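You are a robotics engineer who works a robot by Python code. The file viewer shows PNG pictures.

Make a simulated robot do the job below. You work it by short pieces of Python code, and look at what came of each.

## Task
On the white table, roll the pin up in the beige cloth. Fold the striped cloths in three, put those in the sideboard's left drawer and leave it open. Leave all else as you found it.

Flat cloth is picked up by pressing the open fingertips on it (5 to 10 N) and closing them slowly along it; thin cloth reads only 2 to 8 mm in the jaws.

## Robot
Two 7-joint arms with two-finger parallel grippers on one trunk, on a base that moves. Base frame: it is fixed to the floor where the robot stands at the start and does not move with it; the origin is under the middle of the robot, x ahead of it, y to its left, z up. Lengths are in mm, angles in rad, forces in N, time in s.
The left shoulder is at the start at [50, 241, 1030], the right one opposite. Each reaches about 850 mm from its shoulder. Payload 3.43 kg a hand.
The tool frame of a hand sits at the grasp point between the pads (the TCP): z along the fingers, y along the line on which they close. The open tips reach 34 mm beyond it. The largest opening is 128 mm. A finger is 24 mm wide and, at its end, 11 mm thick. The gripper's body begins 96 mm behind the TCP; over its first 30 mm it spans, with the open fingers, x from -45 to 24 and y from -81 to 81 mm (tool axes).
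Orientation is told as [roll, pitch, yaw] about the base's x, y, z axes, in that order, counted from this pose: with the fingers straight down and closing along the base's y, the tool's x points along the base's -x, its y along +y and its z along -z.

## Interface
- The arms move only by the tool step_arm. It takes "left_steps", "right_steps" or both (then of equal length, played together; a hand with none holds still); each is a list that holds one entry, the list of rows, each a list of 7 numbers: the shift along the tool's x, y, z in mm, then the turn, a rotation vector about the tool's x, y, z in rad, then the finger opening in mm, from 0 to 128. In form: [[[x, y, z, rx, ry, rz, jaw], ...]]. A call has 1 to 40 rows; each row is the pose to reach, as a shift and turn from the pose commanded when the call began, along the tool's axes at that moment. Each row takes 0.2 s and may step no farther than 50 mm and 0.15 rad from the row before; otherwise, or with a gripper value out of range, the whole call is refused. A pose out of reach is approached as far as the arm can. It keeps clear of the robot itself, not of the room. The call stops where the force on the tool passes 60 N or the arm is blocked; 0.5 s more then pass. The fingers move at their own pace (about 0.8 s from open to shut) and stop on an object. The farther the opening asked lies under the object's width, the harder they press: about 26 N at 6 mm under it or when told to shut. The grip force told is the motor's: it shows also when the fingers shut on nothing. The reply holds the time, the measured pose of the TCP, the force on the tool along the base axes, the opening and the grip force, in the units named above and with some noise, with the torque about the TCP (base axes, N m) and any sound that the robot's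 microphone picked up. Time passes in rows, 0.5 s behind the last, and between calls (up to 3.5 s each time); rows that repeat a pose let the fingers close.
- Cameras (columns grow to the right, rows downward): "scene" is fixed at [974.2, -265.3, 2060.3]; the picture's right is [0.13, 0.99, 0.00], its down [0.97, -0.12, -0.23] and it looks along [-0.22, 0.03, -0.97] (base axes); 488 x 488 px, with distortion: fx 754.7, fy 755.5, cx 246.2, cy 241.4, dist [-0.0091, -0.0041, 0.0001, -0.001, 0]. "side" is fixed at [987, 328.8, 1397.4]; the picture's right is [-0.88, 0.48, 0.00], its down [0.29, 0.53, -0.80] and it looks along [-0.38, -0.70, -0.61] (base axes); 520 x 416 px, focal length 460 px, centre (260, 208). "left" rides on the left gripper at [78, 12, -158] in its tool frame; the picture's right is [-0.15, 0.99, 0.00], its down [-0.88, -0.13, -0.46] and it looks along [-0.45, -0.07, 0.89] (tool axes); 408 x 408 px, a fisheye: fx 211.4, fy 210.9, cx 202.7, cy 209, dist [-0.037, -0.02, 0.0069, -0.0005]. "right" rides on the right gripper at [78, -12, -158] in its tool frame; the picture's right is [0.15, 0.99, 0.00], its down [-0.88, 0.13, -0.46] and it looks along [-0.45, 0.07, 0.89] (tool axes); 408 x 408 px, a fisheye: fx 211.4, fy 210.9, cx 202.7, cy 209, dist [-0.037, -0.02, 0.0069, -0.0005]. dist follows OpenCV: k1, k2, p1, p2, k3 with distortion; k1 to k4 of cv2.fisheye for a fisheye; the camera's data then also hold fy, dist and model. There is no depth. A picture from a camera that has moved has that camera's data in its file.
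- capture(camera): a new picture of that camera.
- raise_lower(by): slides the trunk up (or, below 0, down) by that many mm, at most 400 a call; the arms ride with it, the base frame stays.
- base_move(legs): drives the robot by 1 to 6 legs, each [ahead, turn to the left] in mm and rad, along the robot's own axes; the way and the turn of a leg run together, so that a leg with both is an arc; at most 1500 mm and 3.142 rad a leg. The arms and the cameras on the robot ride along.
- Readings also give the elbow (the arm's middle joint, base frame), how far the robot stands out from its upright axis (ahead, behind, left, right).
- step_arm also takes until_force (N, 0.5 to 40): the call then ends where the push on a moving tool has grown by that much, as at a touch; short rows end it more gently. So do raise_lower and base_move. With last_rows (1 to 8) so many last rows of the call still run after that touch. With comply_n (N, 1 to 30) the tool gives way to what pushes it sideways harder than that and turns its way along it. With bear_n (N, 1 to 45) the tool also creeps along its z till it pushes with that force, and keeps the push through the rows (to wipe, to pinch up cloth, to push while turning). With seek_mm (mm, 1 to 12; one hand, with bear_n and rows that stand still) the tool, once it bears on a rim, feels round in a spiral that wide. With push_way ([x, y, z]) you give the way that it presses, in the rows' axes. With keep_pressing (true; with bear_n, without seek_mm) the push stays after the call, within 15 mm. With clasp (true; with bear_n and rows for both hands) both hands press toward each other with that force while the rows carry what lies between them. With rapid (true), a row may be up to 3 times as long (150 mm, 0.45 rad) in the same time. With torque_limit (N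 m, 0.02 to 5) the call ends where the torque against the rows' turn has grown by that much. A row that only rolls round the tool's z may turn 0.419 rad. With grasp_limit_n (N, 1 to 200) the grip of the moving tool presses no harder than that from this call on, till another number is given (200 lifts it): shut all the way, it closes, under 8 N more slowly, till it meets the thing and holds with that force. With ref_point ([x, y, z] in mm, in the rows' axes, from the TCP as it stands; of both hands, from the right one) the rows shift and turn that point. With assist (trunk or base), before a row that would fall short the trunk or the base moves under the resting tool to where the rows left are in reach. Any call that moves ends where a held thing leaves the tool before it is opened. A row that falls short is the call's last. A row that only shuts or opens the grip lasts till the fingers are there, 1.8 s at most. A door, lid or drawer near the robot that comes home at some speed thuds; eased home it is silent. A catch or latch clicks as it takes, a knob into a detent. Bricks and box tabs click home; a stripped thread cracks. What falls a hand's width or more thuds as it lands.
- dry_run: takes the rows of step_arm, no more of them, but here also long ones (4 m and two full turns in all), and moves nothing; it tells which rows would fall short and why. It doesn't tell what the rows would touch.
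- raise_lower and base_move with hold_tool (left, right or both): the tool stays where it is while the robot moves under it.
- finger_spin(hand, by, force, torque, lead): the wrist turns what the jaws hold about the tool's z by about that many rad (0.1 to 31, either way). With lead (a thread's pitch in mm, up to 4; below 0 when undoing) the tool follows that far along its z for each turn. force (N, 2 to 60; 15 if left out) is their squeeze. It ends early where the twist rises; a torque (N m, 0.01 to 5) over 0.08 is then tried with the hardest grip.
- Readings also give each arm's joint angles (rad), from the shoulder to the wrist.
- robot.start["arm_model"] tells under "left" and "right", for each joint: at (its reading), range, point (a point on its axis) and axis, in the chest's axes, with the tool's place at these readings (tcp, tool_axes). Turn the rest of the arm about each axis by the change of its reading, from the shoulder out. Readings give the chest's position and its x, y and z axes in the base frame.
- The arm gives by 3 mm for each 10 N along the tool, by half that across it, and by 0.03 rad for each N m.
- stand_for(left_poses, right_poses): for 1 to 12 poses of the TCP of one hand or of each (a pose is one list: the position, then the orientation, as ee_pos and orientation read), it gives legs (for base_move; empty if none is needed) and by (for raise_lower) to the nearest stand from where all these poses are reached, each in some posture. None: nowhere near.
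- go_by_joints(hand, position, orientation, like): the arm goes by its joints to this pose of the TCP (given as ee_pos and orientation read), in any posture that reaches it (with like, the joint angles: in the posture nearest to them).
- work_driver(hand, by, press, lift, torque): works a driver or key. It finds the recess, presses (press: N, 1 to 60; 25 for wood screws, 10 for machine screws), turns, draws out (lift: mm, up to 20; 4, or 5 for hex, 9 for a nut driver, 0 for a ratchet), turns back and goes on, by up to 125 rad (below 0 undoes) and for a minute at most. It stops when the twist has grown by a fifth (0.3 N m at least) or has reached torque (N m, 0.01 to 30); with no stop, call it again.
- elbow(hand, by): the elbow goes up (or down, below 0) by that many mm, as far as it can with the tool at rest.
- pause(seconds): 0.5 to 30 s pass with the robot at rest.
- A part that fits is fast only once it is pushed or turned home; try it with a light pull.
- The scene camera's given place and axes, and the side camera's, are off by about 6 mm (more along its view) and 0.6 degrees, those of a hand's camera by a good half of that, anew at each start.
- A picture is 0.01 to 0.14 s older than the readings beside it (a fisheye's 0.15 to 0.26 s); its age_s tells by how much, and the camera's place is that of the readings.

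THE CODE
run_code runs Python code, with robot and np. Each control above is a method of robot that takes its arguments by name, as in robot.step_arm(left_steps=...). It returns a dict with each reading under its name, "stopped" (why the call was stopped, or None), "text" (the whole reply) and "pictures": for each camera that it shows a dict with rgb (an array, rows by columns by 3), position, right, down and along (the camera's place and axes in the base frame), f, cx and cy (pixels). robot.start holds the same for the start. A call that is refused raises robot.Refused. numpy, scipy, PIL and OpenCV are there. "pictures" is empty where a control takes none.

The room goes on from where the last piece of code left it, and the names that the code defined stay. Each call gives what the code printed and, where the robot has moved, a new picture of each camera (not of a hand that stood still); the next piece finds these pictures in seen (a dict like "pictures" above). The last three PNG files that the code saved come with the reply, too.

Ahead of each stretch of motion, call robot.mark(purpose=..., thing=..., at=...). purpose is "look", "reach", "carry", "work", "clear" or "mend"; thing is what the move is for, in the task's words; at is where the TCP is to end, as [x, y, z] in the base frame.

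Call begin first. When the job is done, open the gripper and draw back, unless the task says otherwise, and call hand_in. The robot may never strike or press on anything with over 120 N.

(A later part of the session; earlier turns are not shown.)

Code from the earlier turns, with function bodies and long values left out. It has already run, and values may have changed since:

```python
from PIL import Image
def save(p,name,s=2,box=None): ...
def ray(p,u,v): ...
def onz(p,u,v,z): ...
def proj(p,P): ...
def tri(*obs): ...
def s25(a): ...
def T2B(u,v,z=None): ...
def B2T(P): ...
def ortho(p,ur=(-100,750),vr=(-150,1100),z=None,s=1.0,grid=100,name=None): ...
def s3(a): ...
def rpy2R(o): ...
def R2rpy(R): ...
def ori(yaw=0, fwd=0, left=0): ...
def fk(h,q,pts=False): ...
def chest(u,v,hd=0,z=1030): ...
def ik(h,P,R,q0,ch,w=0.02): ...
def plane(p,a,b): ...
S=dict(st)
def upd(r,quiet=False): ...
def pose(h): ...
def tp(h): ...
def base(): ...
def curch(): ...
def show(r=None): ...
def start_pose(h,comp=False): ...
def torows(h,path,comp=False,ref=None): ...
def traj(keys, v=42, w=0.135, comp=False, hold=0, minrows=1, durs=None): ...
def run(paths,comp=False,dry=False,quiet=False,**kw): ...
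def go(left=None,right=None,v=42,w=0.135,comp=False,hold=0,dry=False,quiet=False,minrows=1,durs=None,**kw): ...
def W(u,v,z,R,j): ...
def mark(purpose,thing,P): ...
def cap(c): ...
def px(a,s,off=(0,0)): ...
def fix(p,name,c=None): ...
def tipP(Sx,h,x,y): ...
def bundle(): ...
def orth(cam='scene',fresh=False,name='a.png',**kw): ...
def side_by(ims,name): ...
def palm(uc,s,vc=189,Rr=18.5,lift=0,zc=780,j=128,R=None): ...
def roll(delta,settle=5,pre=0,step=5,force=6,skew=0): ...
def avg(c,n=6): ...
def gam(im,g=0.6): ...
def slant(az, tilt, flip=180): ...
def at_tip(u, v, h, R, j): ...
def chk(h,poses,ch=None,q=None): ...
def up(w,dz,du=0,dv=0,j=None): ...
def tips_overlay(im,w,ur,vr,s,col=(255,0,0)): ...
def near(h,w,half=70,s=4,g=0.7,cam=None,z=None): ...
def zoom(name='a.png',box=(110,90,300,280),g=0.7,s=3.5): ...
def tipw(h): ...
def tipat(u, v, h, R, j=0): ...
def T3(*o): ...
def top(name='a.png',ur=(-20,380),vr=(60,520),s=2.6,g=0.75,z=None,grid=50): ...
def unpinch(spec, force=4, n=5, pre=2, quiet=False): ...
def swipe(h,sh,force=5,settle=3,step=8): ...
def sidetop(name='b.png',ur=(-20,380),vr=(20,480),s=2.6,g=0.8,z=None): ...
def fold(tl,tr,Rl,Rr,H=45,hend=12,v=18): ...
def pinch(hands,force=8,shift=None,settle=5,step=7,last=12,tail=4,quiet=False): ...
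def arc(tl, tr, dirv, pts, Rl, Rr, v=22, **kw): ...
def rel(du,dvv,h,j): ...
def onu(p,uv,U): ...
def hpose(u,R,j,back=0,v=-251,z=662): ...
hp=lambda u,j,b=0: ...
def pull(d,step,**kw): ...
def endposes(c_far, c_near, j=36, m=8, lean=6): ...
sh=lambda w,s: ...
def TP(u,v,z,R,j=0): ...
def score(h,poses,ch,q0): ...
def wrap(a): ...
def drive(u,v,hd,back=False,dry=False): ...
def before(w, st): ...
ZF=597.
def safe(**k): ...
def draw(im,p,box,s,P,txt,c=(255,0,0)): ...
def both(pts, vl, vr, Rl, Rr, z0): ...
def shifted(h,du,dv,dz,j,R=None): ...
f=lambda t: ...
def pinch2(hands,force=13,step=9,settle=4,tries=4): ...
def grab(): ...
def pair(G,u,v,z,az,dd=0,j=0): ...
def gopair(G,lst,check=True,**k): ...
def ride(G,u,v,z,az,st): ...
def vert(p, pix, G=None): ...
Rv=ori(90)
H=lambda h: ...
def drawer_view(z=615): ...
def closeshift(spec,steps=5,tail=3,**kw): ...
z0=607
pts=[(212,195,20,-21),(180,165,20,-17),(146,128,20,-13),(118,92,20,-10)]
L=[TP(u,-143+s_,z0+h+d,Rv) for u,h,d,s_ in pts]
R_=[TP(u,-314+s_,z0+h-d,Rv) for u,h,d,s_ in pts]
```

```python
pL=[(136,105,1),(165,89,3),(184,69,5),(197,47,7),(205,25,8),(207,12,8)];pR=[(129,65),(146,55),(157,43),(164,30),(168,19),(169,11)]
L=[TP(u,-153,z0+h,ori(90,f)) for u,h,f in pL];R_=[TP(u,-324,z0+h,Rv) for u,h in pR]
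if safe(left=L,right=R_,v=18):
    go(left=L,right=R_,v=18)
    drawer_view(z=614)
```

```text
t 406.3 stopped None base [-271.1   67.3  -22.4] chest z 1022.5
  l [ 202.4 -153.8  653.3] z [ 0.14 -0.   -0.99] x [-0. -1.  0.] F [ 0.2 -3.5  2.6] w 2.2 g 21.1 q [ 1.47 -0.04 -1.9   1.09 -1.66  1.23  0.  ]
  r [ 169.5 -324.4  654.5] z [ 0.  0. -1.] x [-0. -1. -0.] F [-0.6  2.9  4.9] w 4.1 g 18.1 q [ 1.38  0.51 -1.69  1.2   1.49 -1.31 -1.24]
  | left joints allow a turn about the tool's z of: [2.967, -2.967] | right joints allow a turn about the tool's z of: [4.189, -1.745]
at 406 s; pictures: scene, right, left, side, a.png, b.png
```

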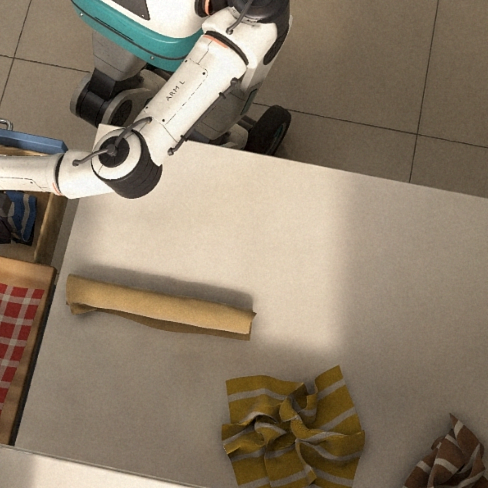

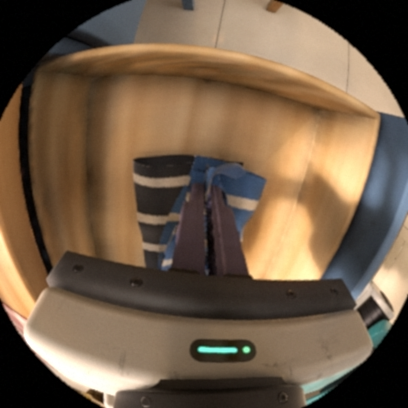

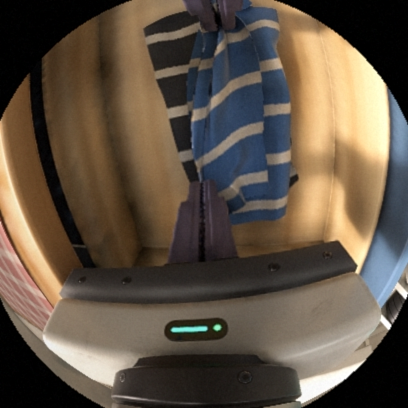

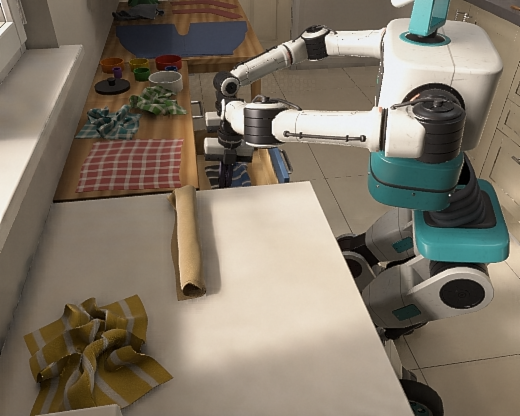

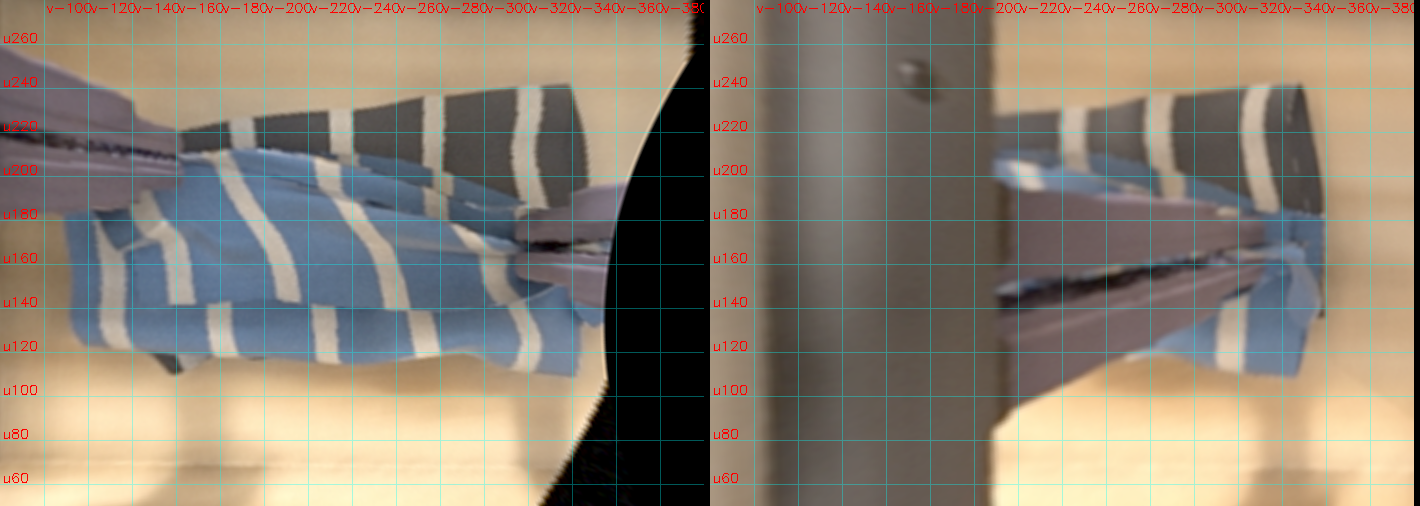

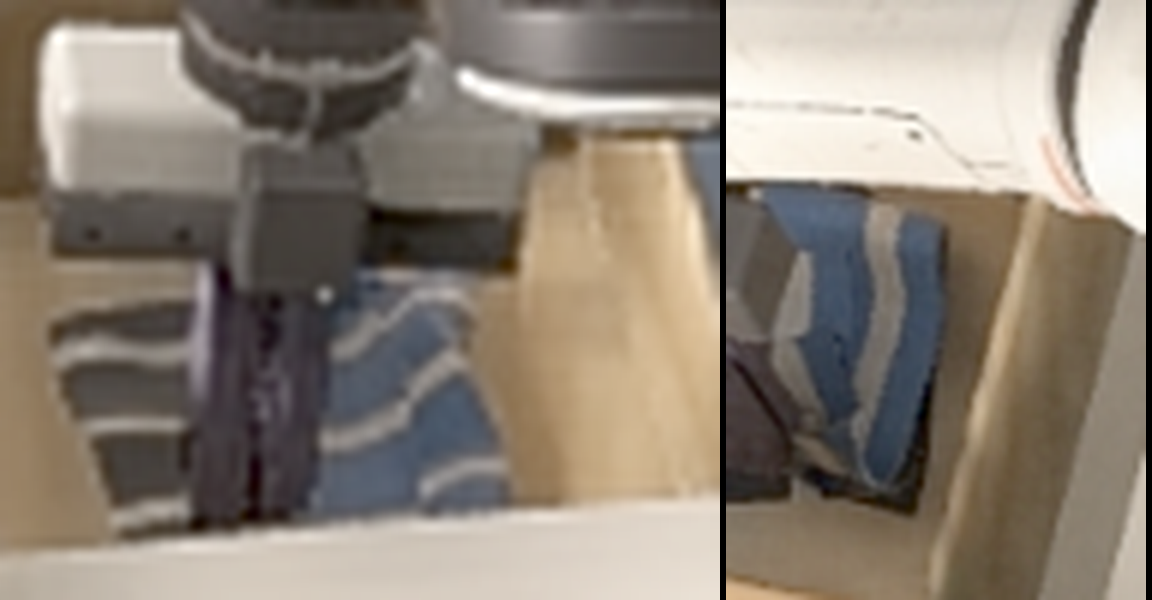

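```python
unpinch({'right':(48,(22,0))},force=8,n=7,pre=3)
L=[shifted('left',4,0,0,18),shifted('left',11,0,4,34),shifted('left',8,0,45,40),W(180,-150,790,Rv,40)]
R_=[shifted('right',0,0,0,48),shifted('right',0,0,8,48),shifted('right',0,0,45,48),W(180,-322,790,Rv,44)]
mark('clear','blue striped cloth',R_[-1][0])
go(left=L,right=R_,v=28,durs=[2,2,2,0])
pl=avg('left',6); pl['rgb']=gam(pl['rgb'],0.6);pr=avg('right',6); pr['rgb']=gam(pr['rgb'],0.6)
ortho(pl,ur=(80,280),vr=(-380,-70),s=3.4,grid=20,z=618,name='a.png');ortho(pr,ur=(80,280),vr=(-380,-70),s=3.4,grid=20,z=618,name='b.png')
ps=avg('side',6); ps['rgb']=gam(ps['rgb'],0.6);pc=avg('scene',6); pc['rgb']=gam(pc['rgb'],0.6)
side_by([np.array(Image.fromarray(ps['rgb']).crop((195,135,267,195)).resize((720,600),Image.LANCZOS)),np.array(Image.fromarray(pc['rgb']).crop((0,160,70,260)).resize((420,600),Image.LANCZOS))],'c.png')
```

```text
t 409.5 stopped None base [-271.1   67.3  -22.3] chest z 1022.4
  l [ 202.8 -152.5  653.2] z [ 0.14  0.   -0.99] x [-0. -1. -0.] F [ 0.5 -1.5  1.2] w 2.2 g 20.1 q [ 1.47 -0.05 -1.91  1.09 -1.66  1.23  0.  ]
  r [ 191.  -324.6  637.1] z [-0.01  0.   -1.  ] x [-0. -1. -0.] F [-1.6  0.5  5.7] w 48.5 g 0.5 q [ 1.35  0.4  -1.68  1.01  1.5  -1.3  -1.34]
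  | right joints allow a turn about the tool's z of: [4.363, -1.571]
t 412.1 stopped None base [-271.1   67.4  -22.3] chest z 1023.5
  l [ 179.8 -150.4  790.6] z [ 0. -0. -1.] x [-0. -1.  0.] F [ 1.2 -0.2 -2.1] w 39.2 g 0.0 q [ 1.67  0.03 -1.72  1.19 -1.43  1.48 -0.04]
  r [ 178.7 -322.2  786.8] z [ 0.01  0.   -1.  ] x [-0. -1. -0.] F [ 0.8  0.8 -1.8] w 45.1 g 0.1 q [ 1.58  0.53 -1.59  1.26  1.58 -1.55 -1.23]
  | left joints allow a turn about the tool's z of: [2.967, -3.142] | right joints allow a turn about the tool's z of: [4.189, -1.745]
at 412 s; pictures: scene, right, left, side, a.png, b.png, c.png
```

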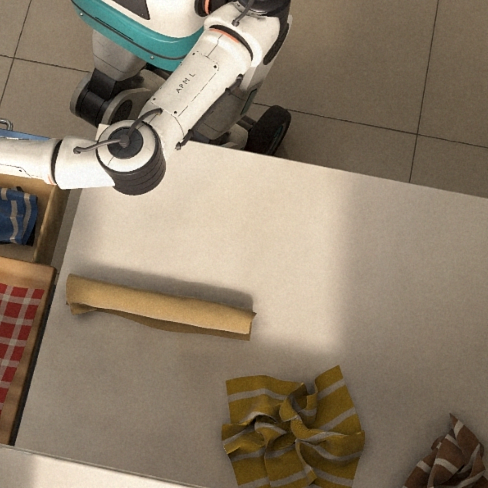

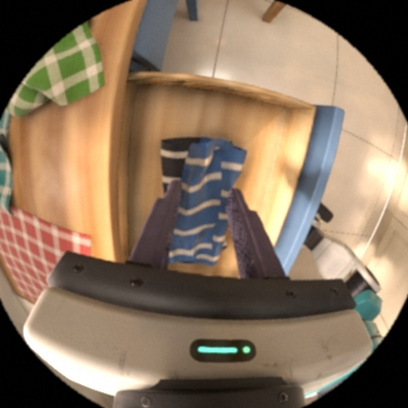

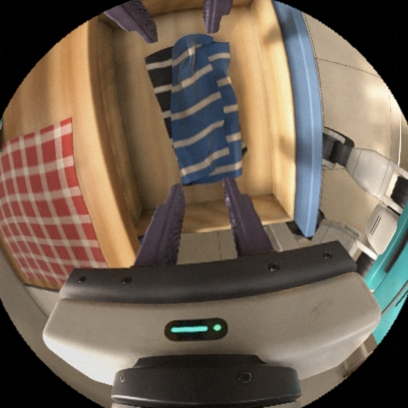

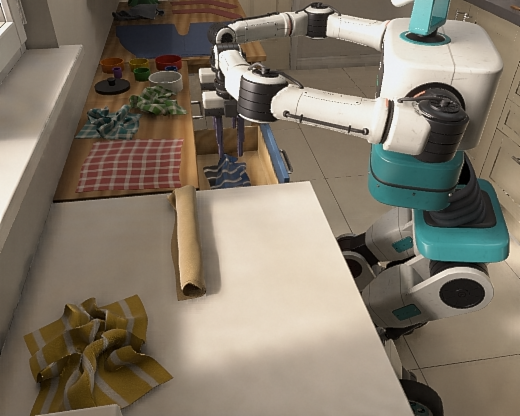

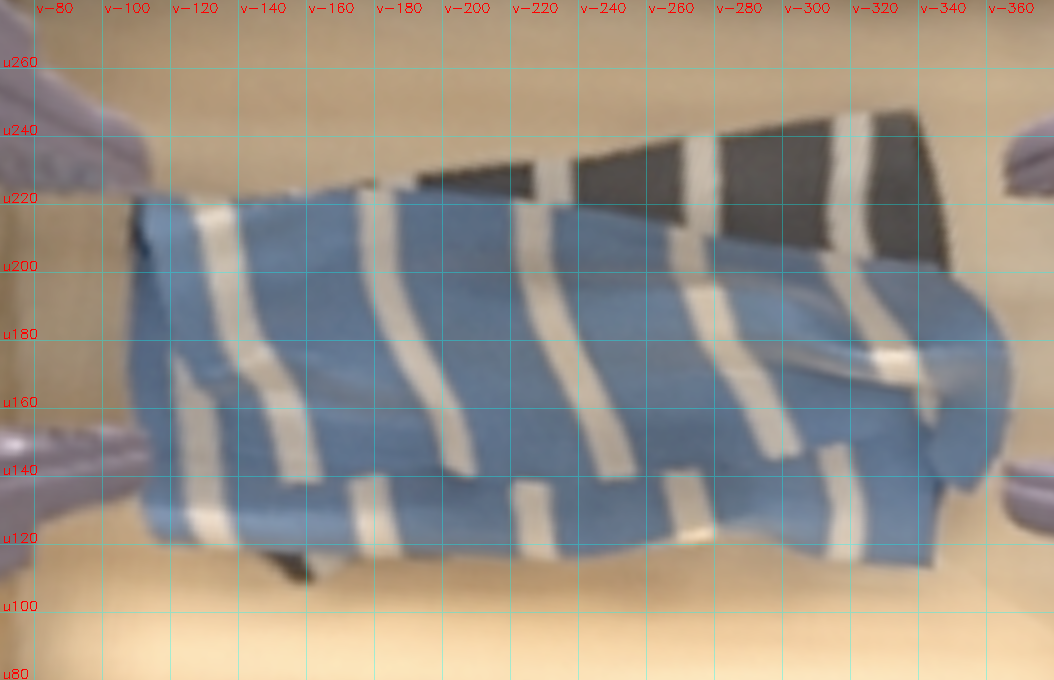

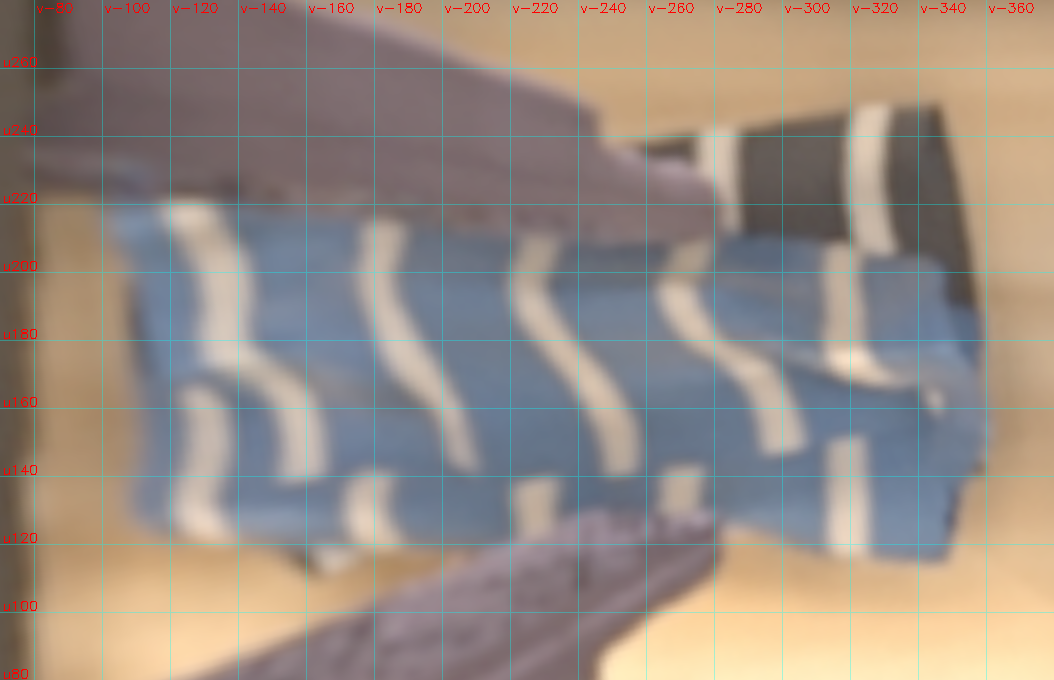

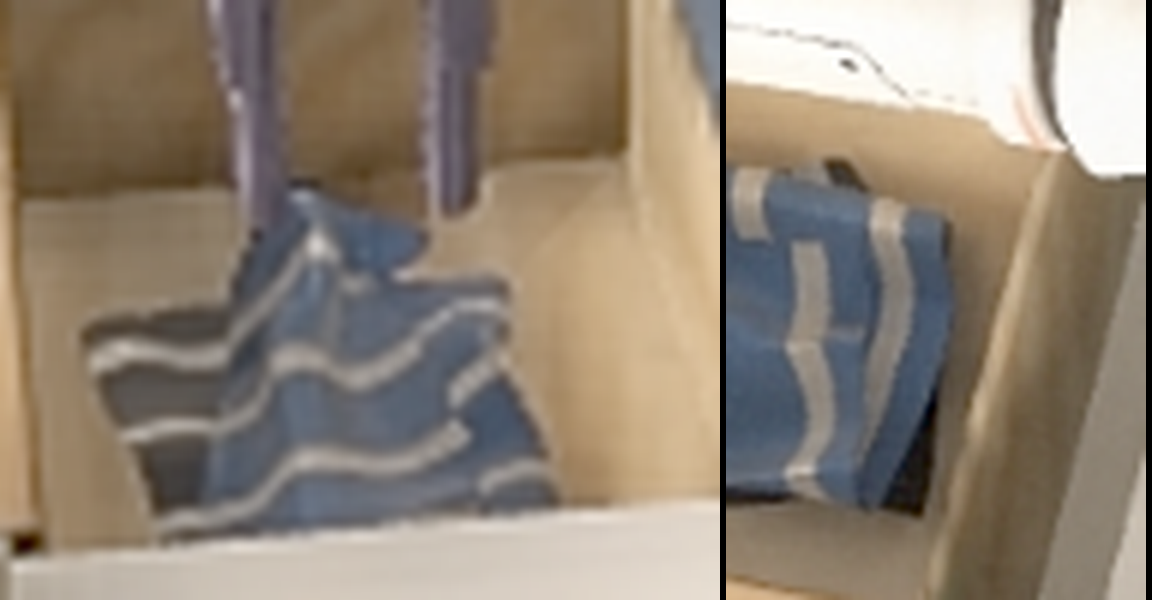

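```python
sl=TP(165,-158,616,ori(90,12));sr=TP(156,-312,618,ori(90,12))
mark('work','striped cloths in the drawer',T2B(200,-312,640))
L=[up(sl,45,3),sl];R_=[up(sr,45,3),sr]
ok=safe(left=L+[TP(243,-160,612,ori(90,24))],right=R_+[TP(216,-314,612,ori(90,20))],v=30)
if ok:
    go(left=L,right=R_,v=30,quiet=True)
    T=traj({'left':[TP(243,-160,616,ori(90,24))],'right':[TP(216,-314,618,ori(90,20))]},v=13)
    for h in T: T[h]=[(*pose(h),0.)]*4+T[h]
    run(T,bear_n=4)
    drawer_view(z=615)
```

```text
t 416.5 stopped None base [-271.1   67.4  -22.3] chest z 1022.0
  l [ 232.2 -159.9  638.5] z [ 0.4   0.   -0.92] x [ 0. -1.  0.] F [-1.3 -1.1  1.7] w 0.0 g 19.7 q [ 1.48 -0.12 -2.06  1.1  -1.88  1.16  0.23]
  r [ 206.4 -314.3  640.7] z [ 0.35  0.   -0.94] x [-0. -1. -0.] F [-1.2  0.1 -0.5] w 0.0 g 19.0 q [ 1.29  0.62 -1.66  1.4   1.21 -0.98 -1.06]
  | left joints allow a turn about the tool's z of: [3.142, -3.142] | right joints allow a turn about the tool's z of: [5.061, -1.92]
at 416 s; pictures: scene, right, left, side, a.png, b.png
```

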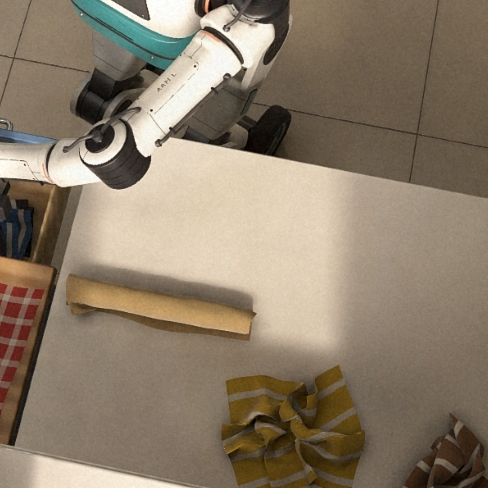

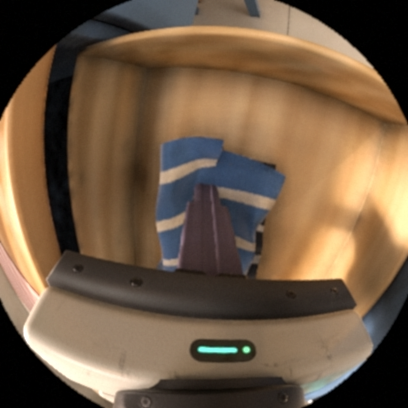

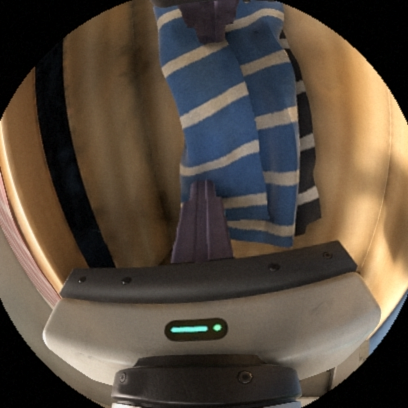

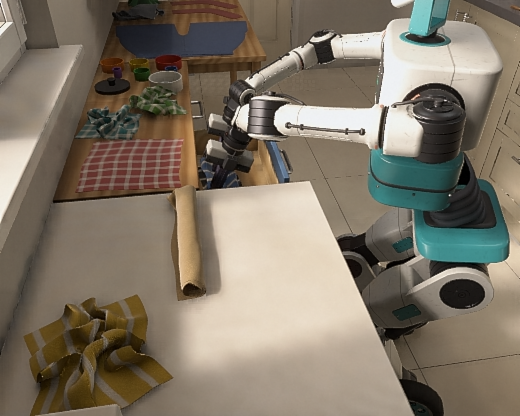

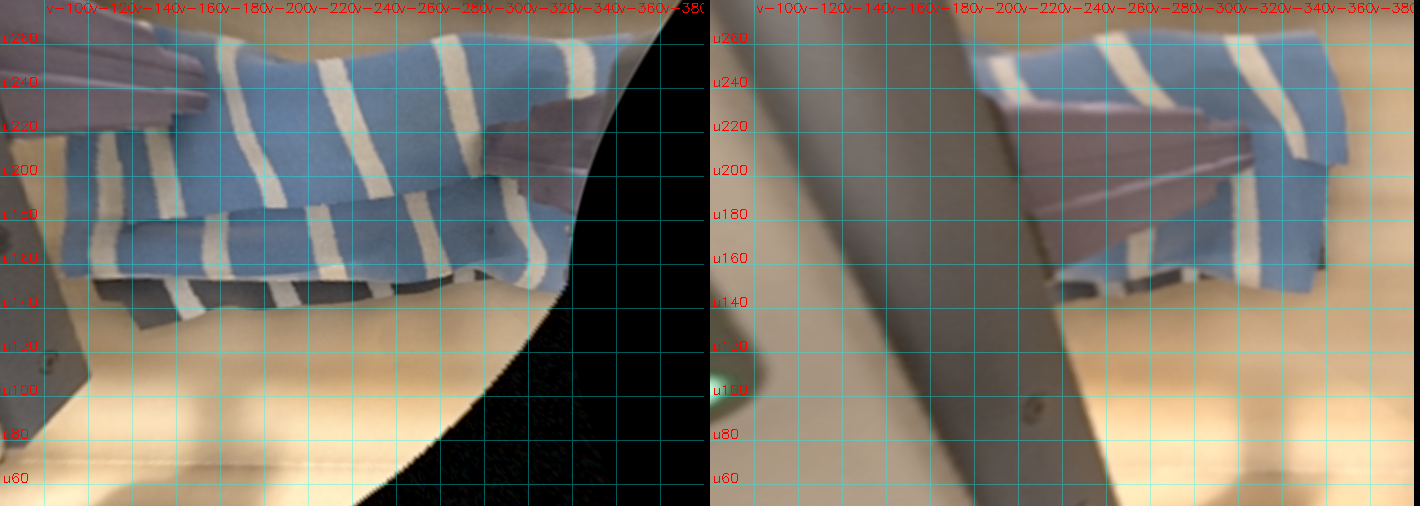

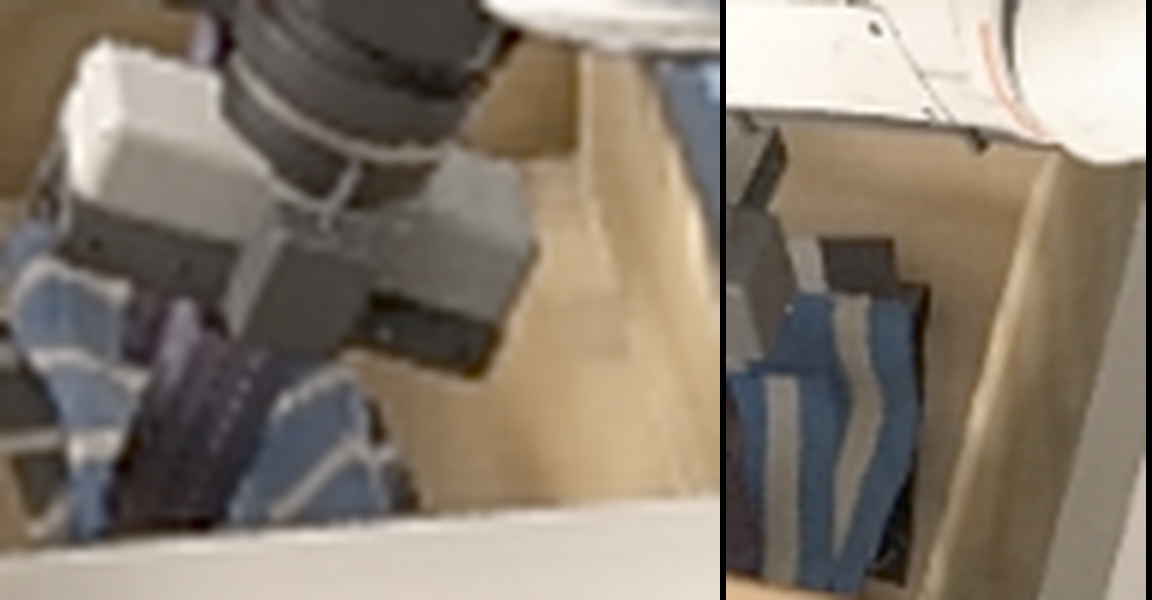

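```python
mark('clear','striped cloths in the drawer',T2B(170,-320,790))
go(left=[shifted('left',-14,0,40,0),W(185,-150,790,ori(90,4),40)],right=[shifted('right',-12,0,40,0),W(180,-322,790,ori(90,4),40)],v=30)
def drawer_top(z=618):
    pl=avg('left',6); pl['rgb']=gam(pl['rgb'],0.6);pr=avg('right',6); pr['rgb']=gam(pr['rgb'],0.6)
    ortho(pl,ur=(50,320),vr=(-390,-60),s=3.1,grid=20,z=z,name='a.png');ortho(pr,ur=(50,320),vr=(-390,-60),s=3.1,grid=20,z=z,name='b.png')
    ps=avg('side',6); ps['rgb']=gam(ps['rgb'],0.6);pc=avg('scene',6); pc['rgb']=gam(pc['rgb'],0.6)
    side_by([np.array(Image.fromarray(ps['rgb']).crop((190,135,270,195)).resize((800,600),Image.LANCZOS)),np.array(Image.fromarray(pc['rgb']).crop((0,160,70,270)).resize((385,600),Image.LANCZOS))],'c.png')
drawer_top()
```

```text
t 418.3 stopped None base [-271.1   67.4  -22.3] chest z 1023.8
  l [ 184.5 -150.1  789.6] z [ 0.07 -0.   -1.  ] x [-0. -1.  0.] F [ 1.1  0.5 -1.1] w 40.0 g 0.1 q [ 1.7   0.03 -1.76  1.23 -1.46  1.44  0.  ]
  r [ 179.6 -321.4  789.3] z [ 0.07 -0.   -1.  ] x [ 0. -1.  0.] F [-0.5  1.1 -1. ] w 40.3 g 0.1 q [ 1.57  0.57 -1.56  1.35  1.54 -1.51 -1.19]
  | left joints allow a turn about the tool's z of: [2.967, -2.967] | right joints allow a turn about the tool's z of: [4.189, -1.745]
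at 418 s; pictures: scene, right, left, side, a.png, b.png, c.png
```

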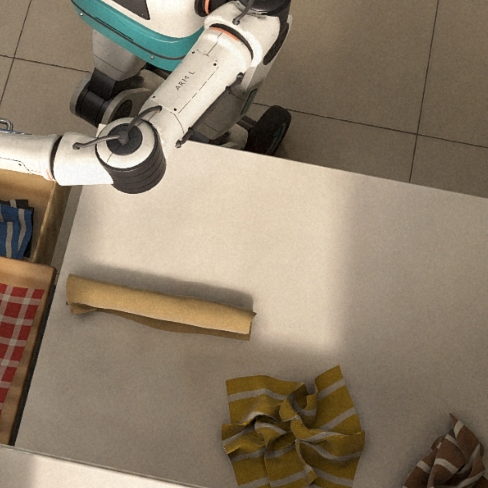

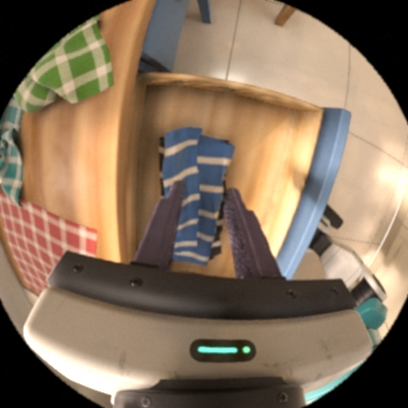

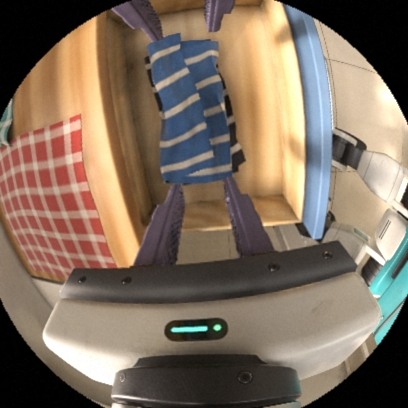

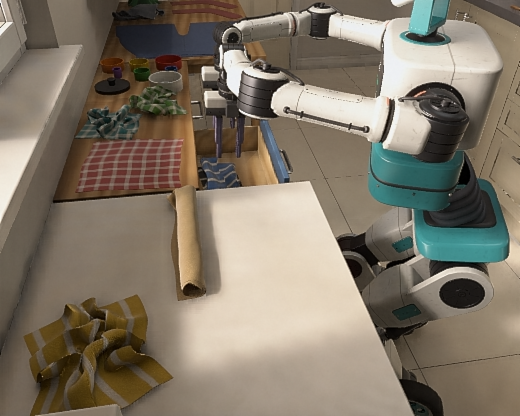

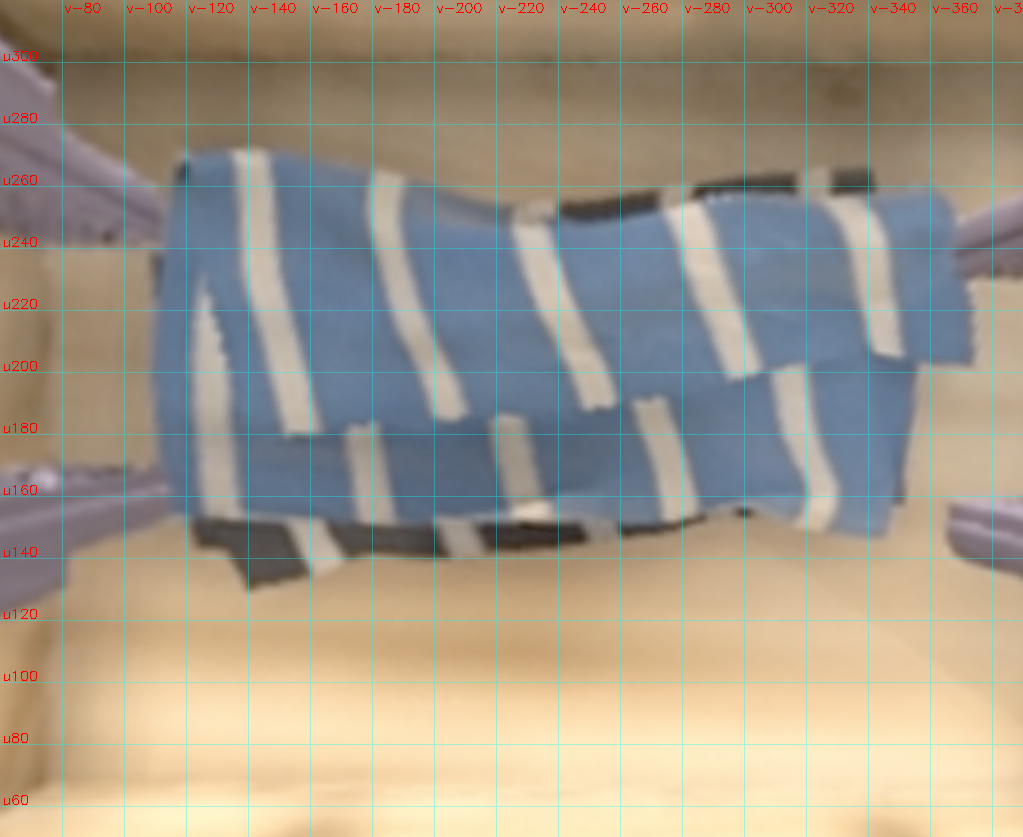

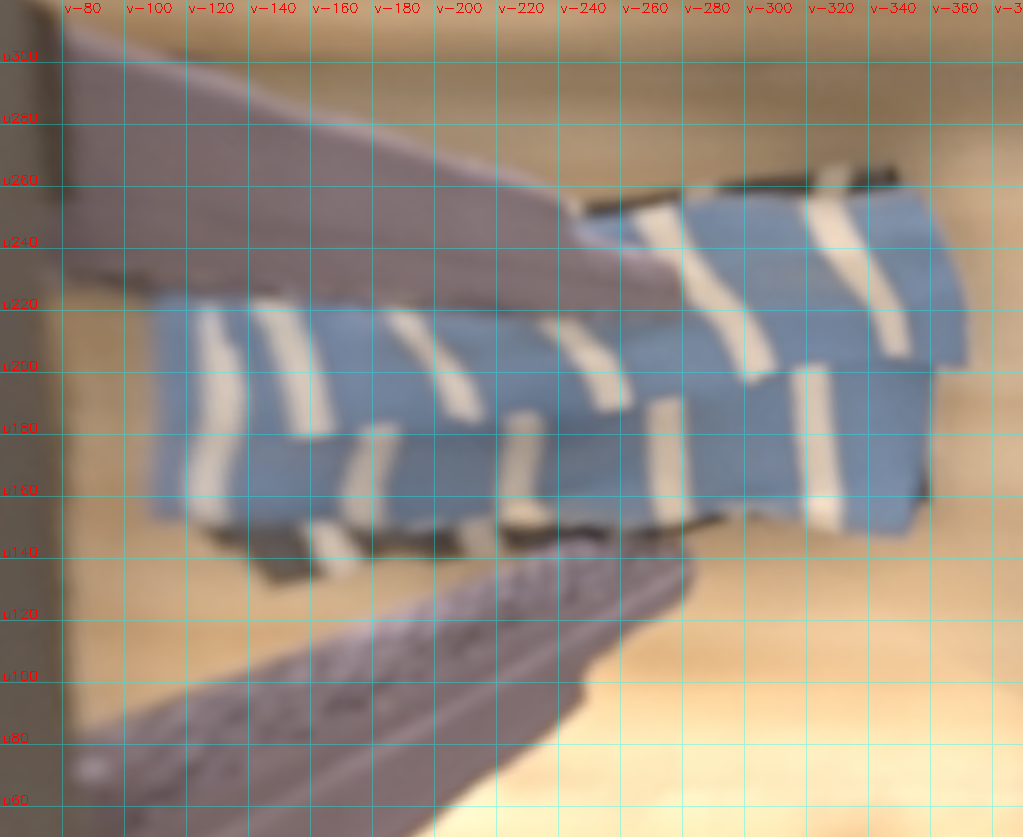

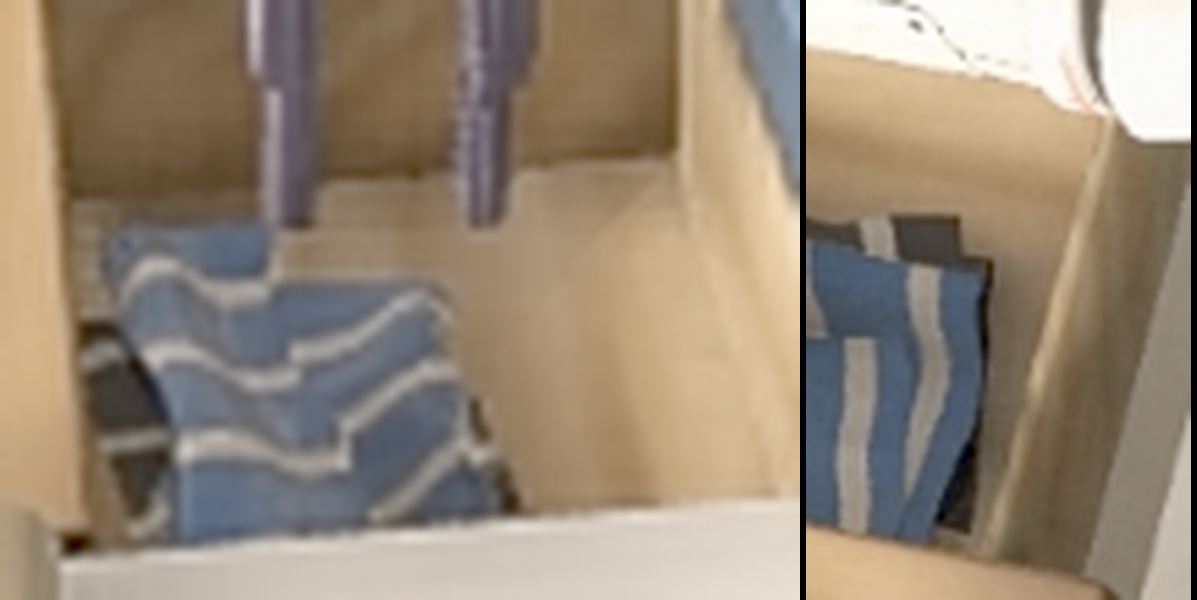

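```python
gl=TP(163,-125,615,Rv,30);gr=TP(161,-326,612,Rv,32)
mark('mend','blue striped cloth',gr[0])
L=[up(gl,32)];R_=[up(gr,32)]
if safe(left=L,right=R_,v=30):
    go(left=L,right=R_,v=30)
    side_by([near('left',gl,half=65,z=624,g=0.55),near('right',gr,half=65,z=620,g=0.55)],'a.png')
    pc=avg('scene',6); pc['rgb']=gam(pc['rgb'],0.6);save(pc,'c.png',8,(0,160,70,270))
    zoom('b.png',g=0.55)
```

```text
t 419.8 stopped None base [-271.1   67.3  -22.3] chest z 1023.8
  l [ 163.3 -124.7  680.8] z [ 0.    0.01 -1.  ] x [-0.   -1.   -0.01] F [ 0.6 -0.3  1.6] w 30.0 g 0.0 q [ 1.52  0.07 -1.85  1.29 -1.55  1.29  0.04]
  r [ 161.1 -325.4  677.6] z [-0. -0. -1.] x [ 0. -1.  0.] F [0.7 0.2 2.2] w 33.3 g 0.1 q [ 1.4   0.55 -1.65  1.27  1.48 -1.37 -1.23]
  | left joints allow a turn about the tool's z of: [2.967, -2.967] | right joints allow a turn about the tool's z of: [4.189, -1.745]
at 420 s; pictures: scene, right, left, side, a.png, c.png, b.png
```

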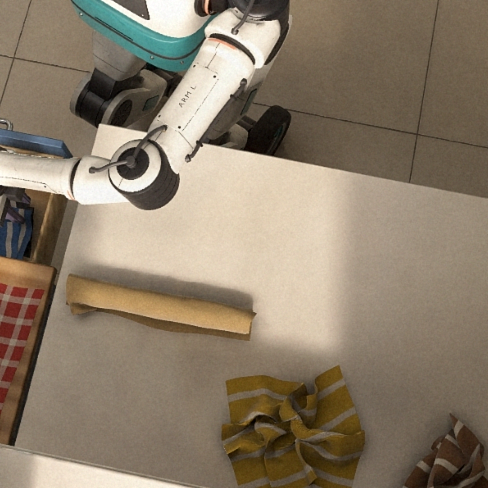

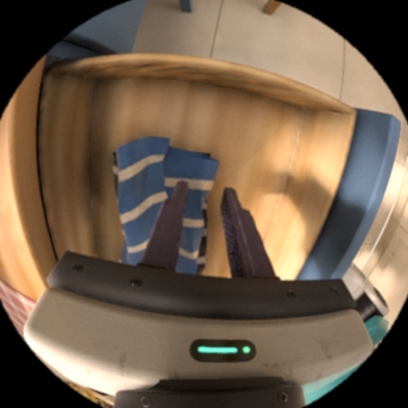

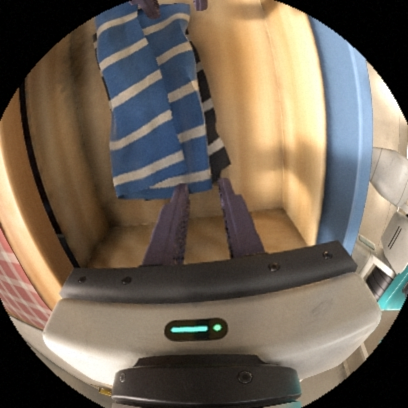

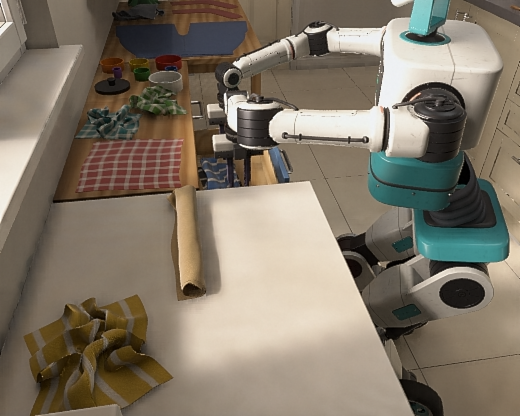

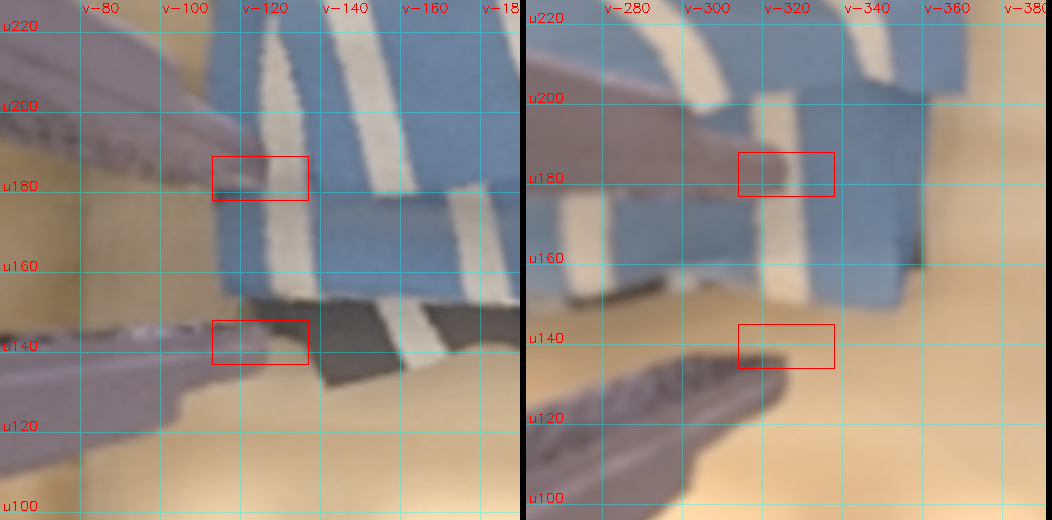

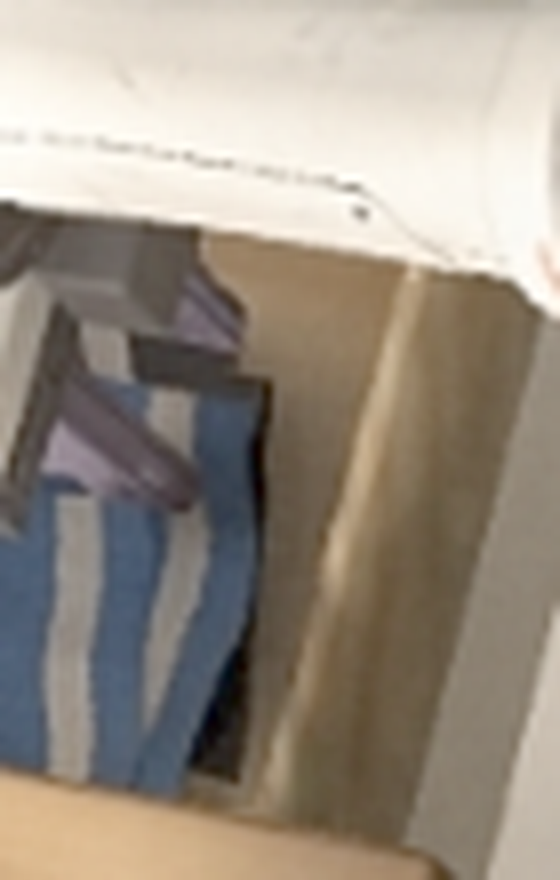

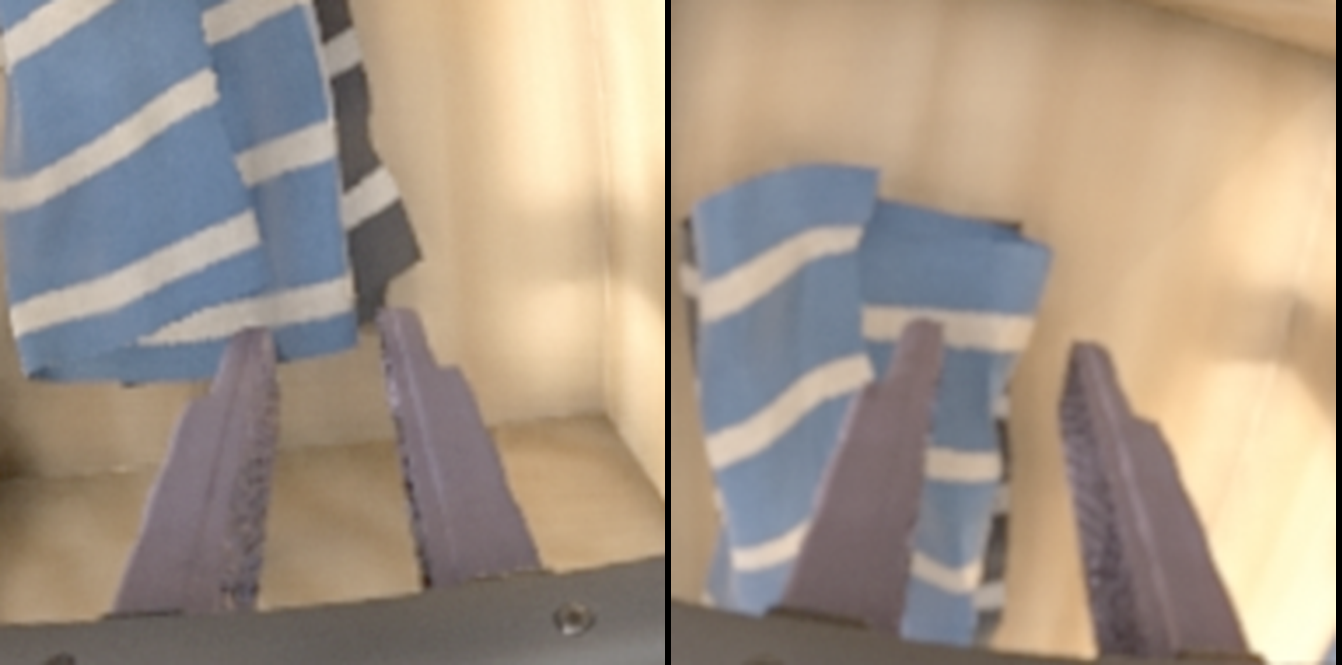

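```python
gl=TP(165,-127,614,Rv,30);gr=TP(163,-326,611,Rv,32)
go(left=[gl],right=[gr],v=14,comp=True,quiet=True)
closeshift({'left':(-11,0),'right':(-12,0)},steps=4)
if min(S['left_width'],S['right_width'])>1.7:
    go(left=[TP(165,-128,ZF+75,Rv)],right=[TP(164,-329,ZF+73,Rv)],v=20)
zoom('b.png',box=(90,0,320,280),g=0.6,s=2.8)
ps=avg('side',4); ps['rgb']=gam(ps['rgb'],0.6);save(ps,'c.png',9,(190,120,280,195))
```

```text
t 422.9 stopped None base [-271.1   67.3  -22.3] chest z 1023.8
  l [ 154.5 -126.4  648.3] z [-0.   -0.01 -1.  ] x [ 0.01 -1.    0.01] F [ 1.7 -0.3  1. ] w 2.6 g 6.7 q [ 1.46  0.06 -1.88  1.28 -1.59  1.23  0.06]
  r [ 151.5 -326.1  646.4] z [-0.01 -0.   -1.  ] x [-0. -1.  0.] F [ 1.5  0.5 -0.7] w 1.9 g 26.3 q [ 1.34  0.56 -1.66  1.28  1.44 -1.32 -1.21]
  | left joints allow a turn about the tool's z of: [2.967, -2.967] | right joints allow a turn about the tool's z of: [4.189, -1.745]
t 424.4 stopped None base [-271.1   67.3  -22.3] chest z 1022.6
  l [ 164.7 -128.2  706.1] z [ 0.  0. -1.] x [-0. -1. -0.] F [ 0.3  0.2 -1. ] w 2.6 g 6.8 q [ 1.56  0.08 -1.82  1.3  -1.52  1.34  0.03]
  r [ 163.5 -329.5  703.8] z [ 0.    0.01 -1.  ] x [-0.   -1.   -0.01] F [-1.2  0.2 -2.1] w 1.9 g 26.0 q [ 1.45  0.56 -1.64  1.28  1.52 -1.41 -1.23]
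  | left joints allow a turn about the tool's z of: [2.967, -2.967] | right joints allow a turn about the tool's z of: [4.189, -1.745]
at 425 s; pictures: scene, right, left, side, b.png, c.png
```

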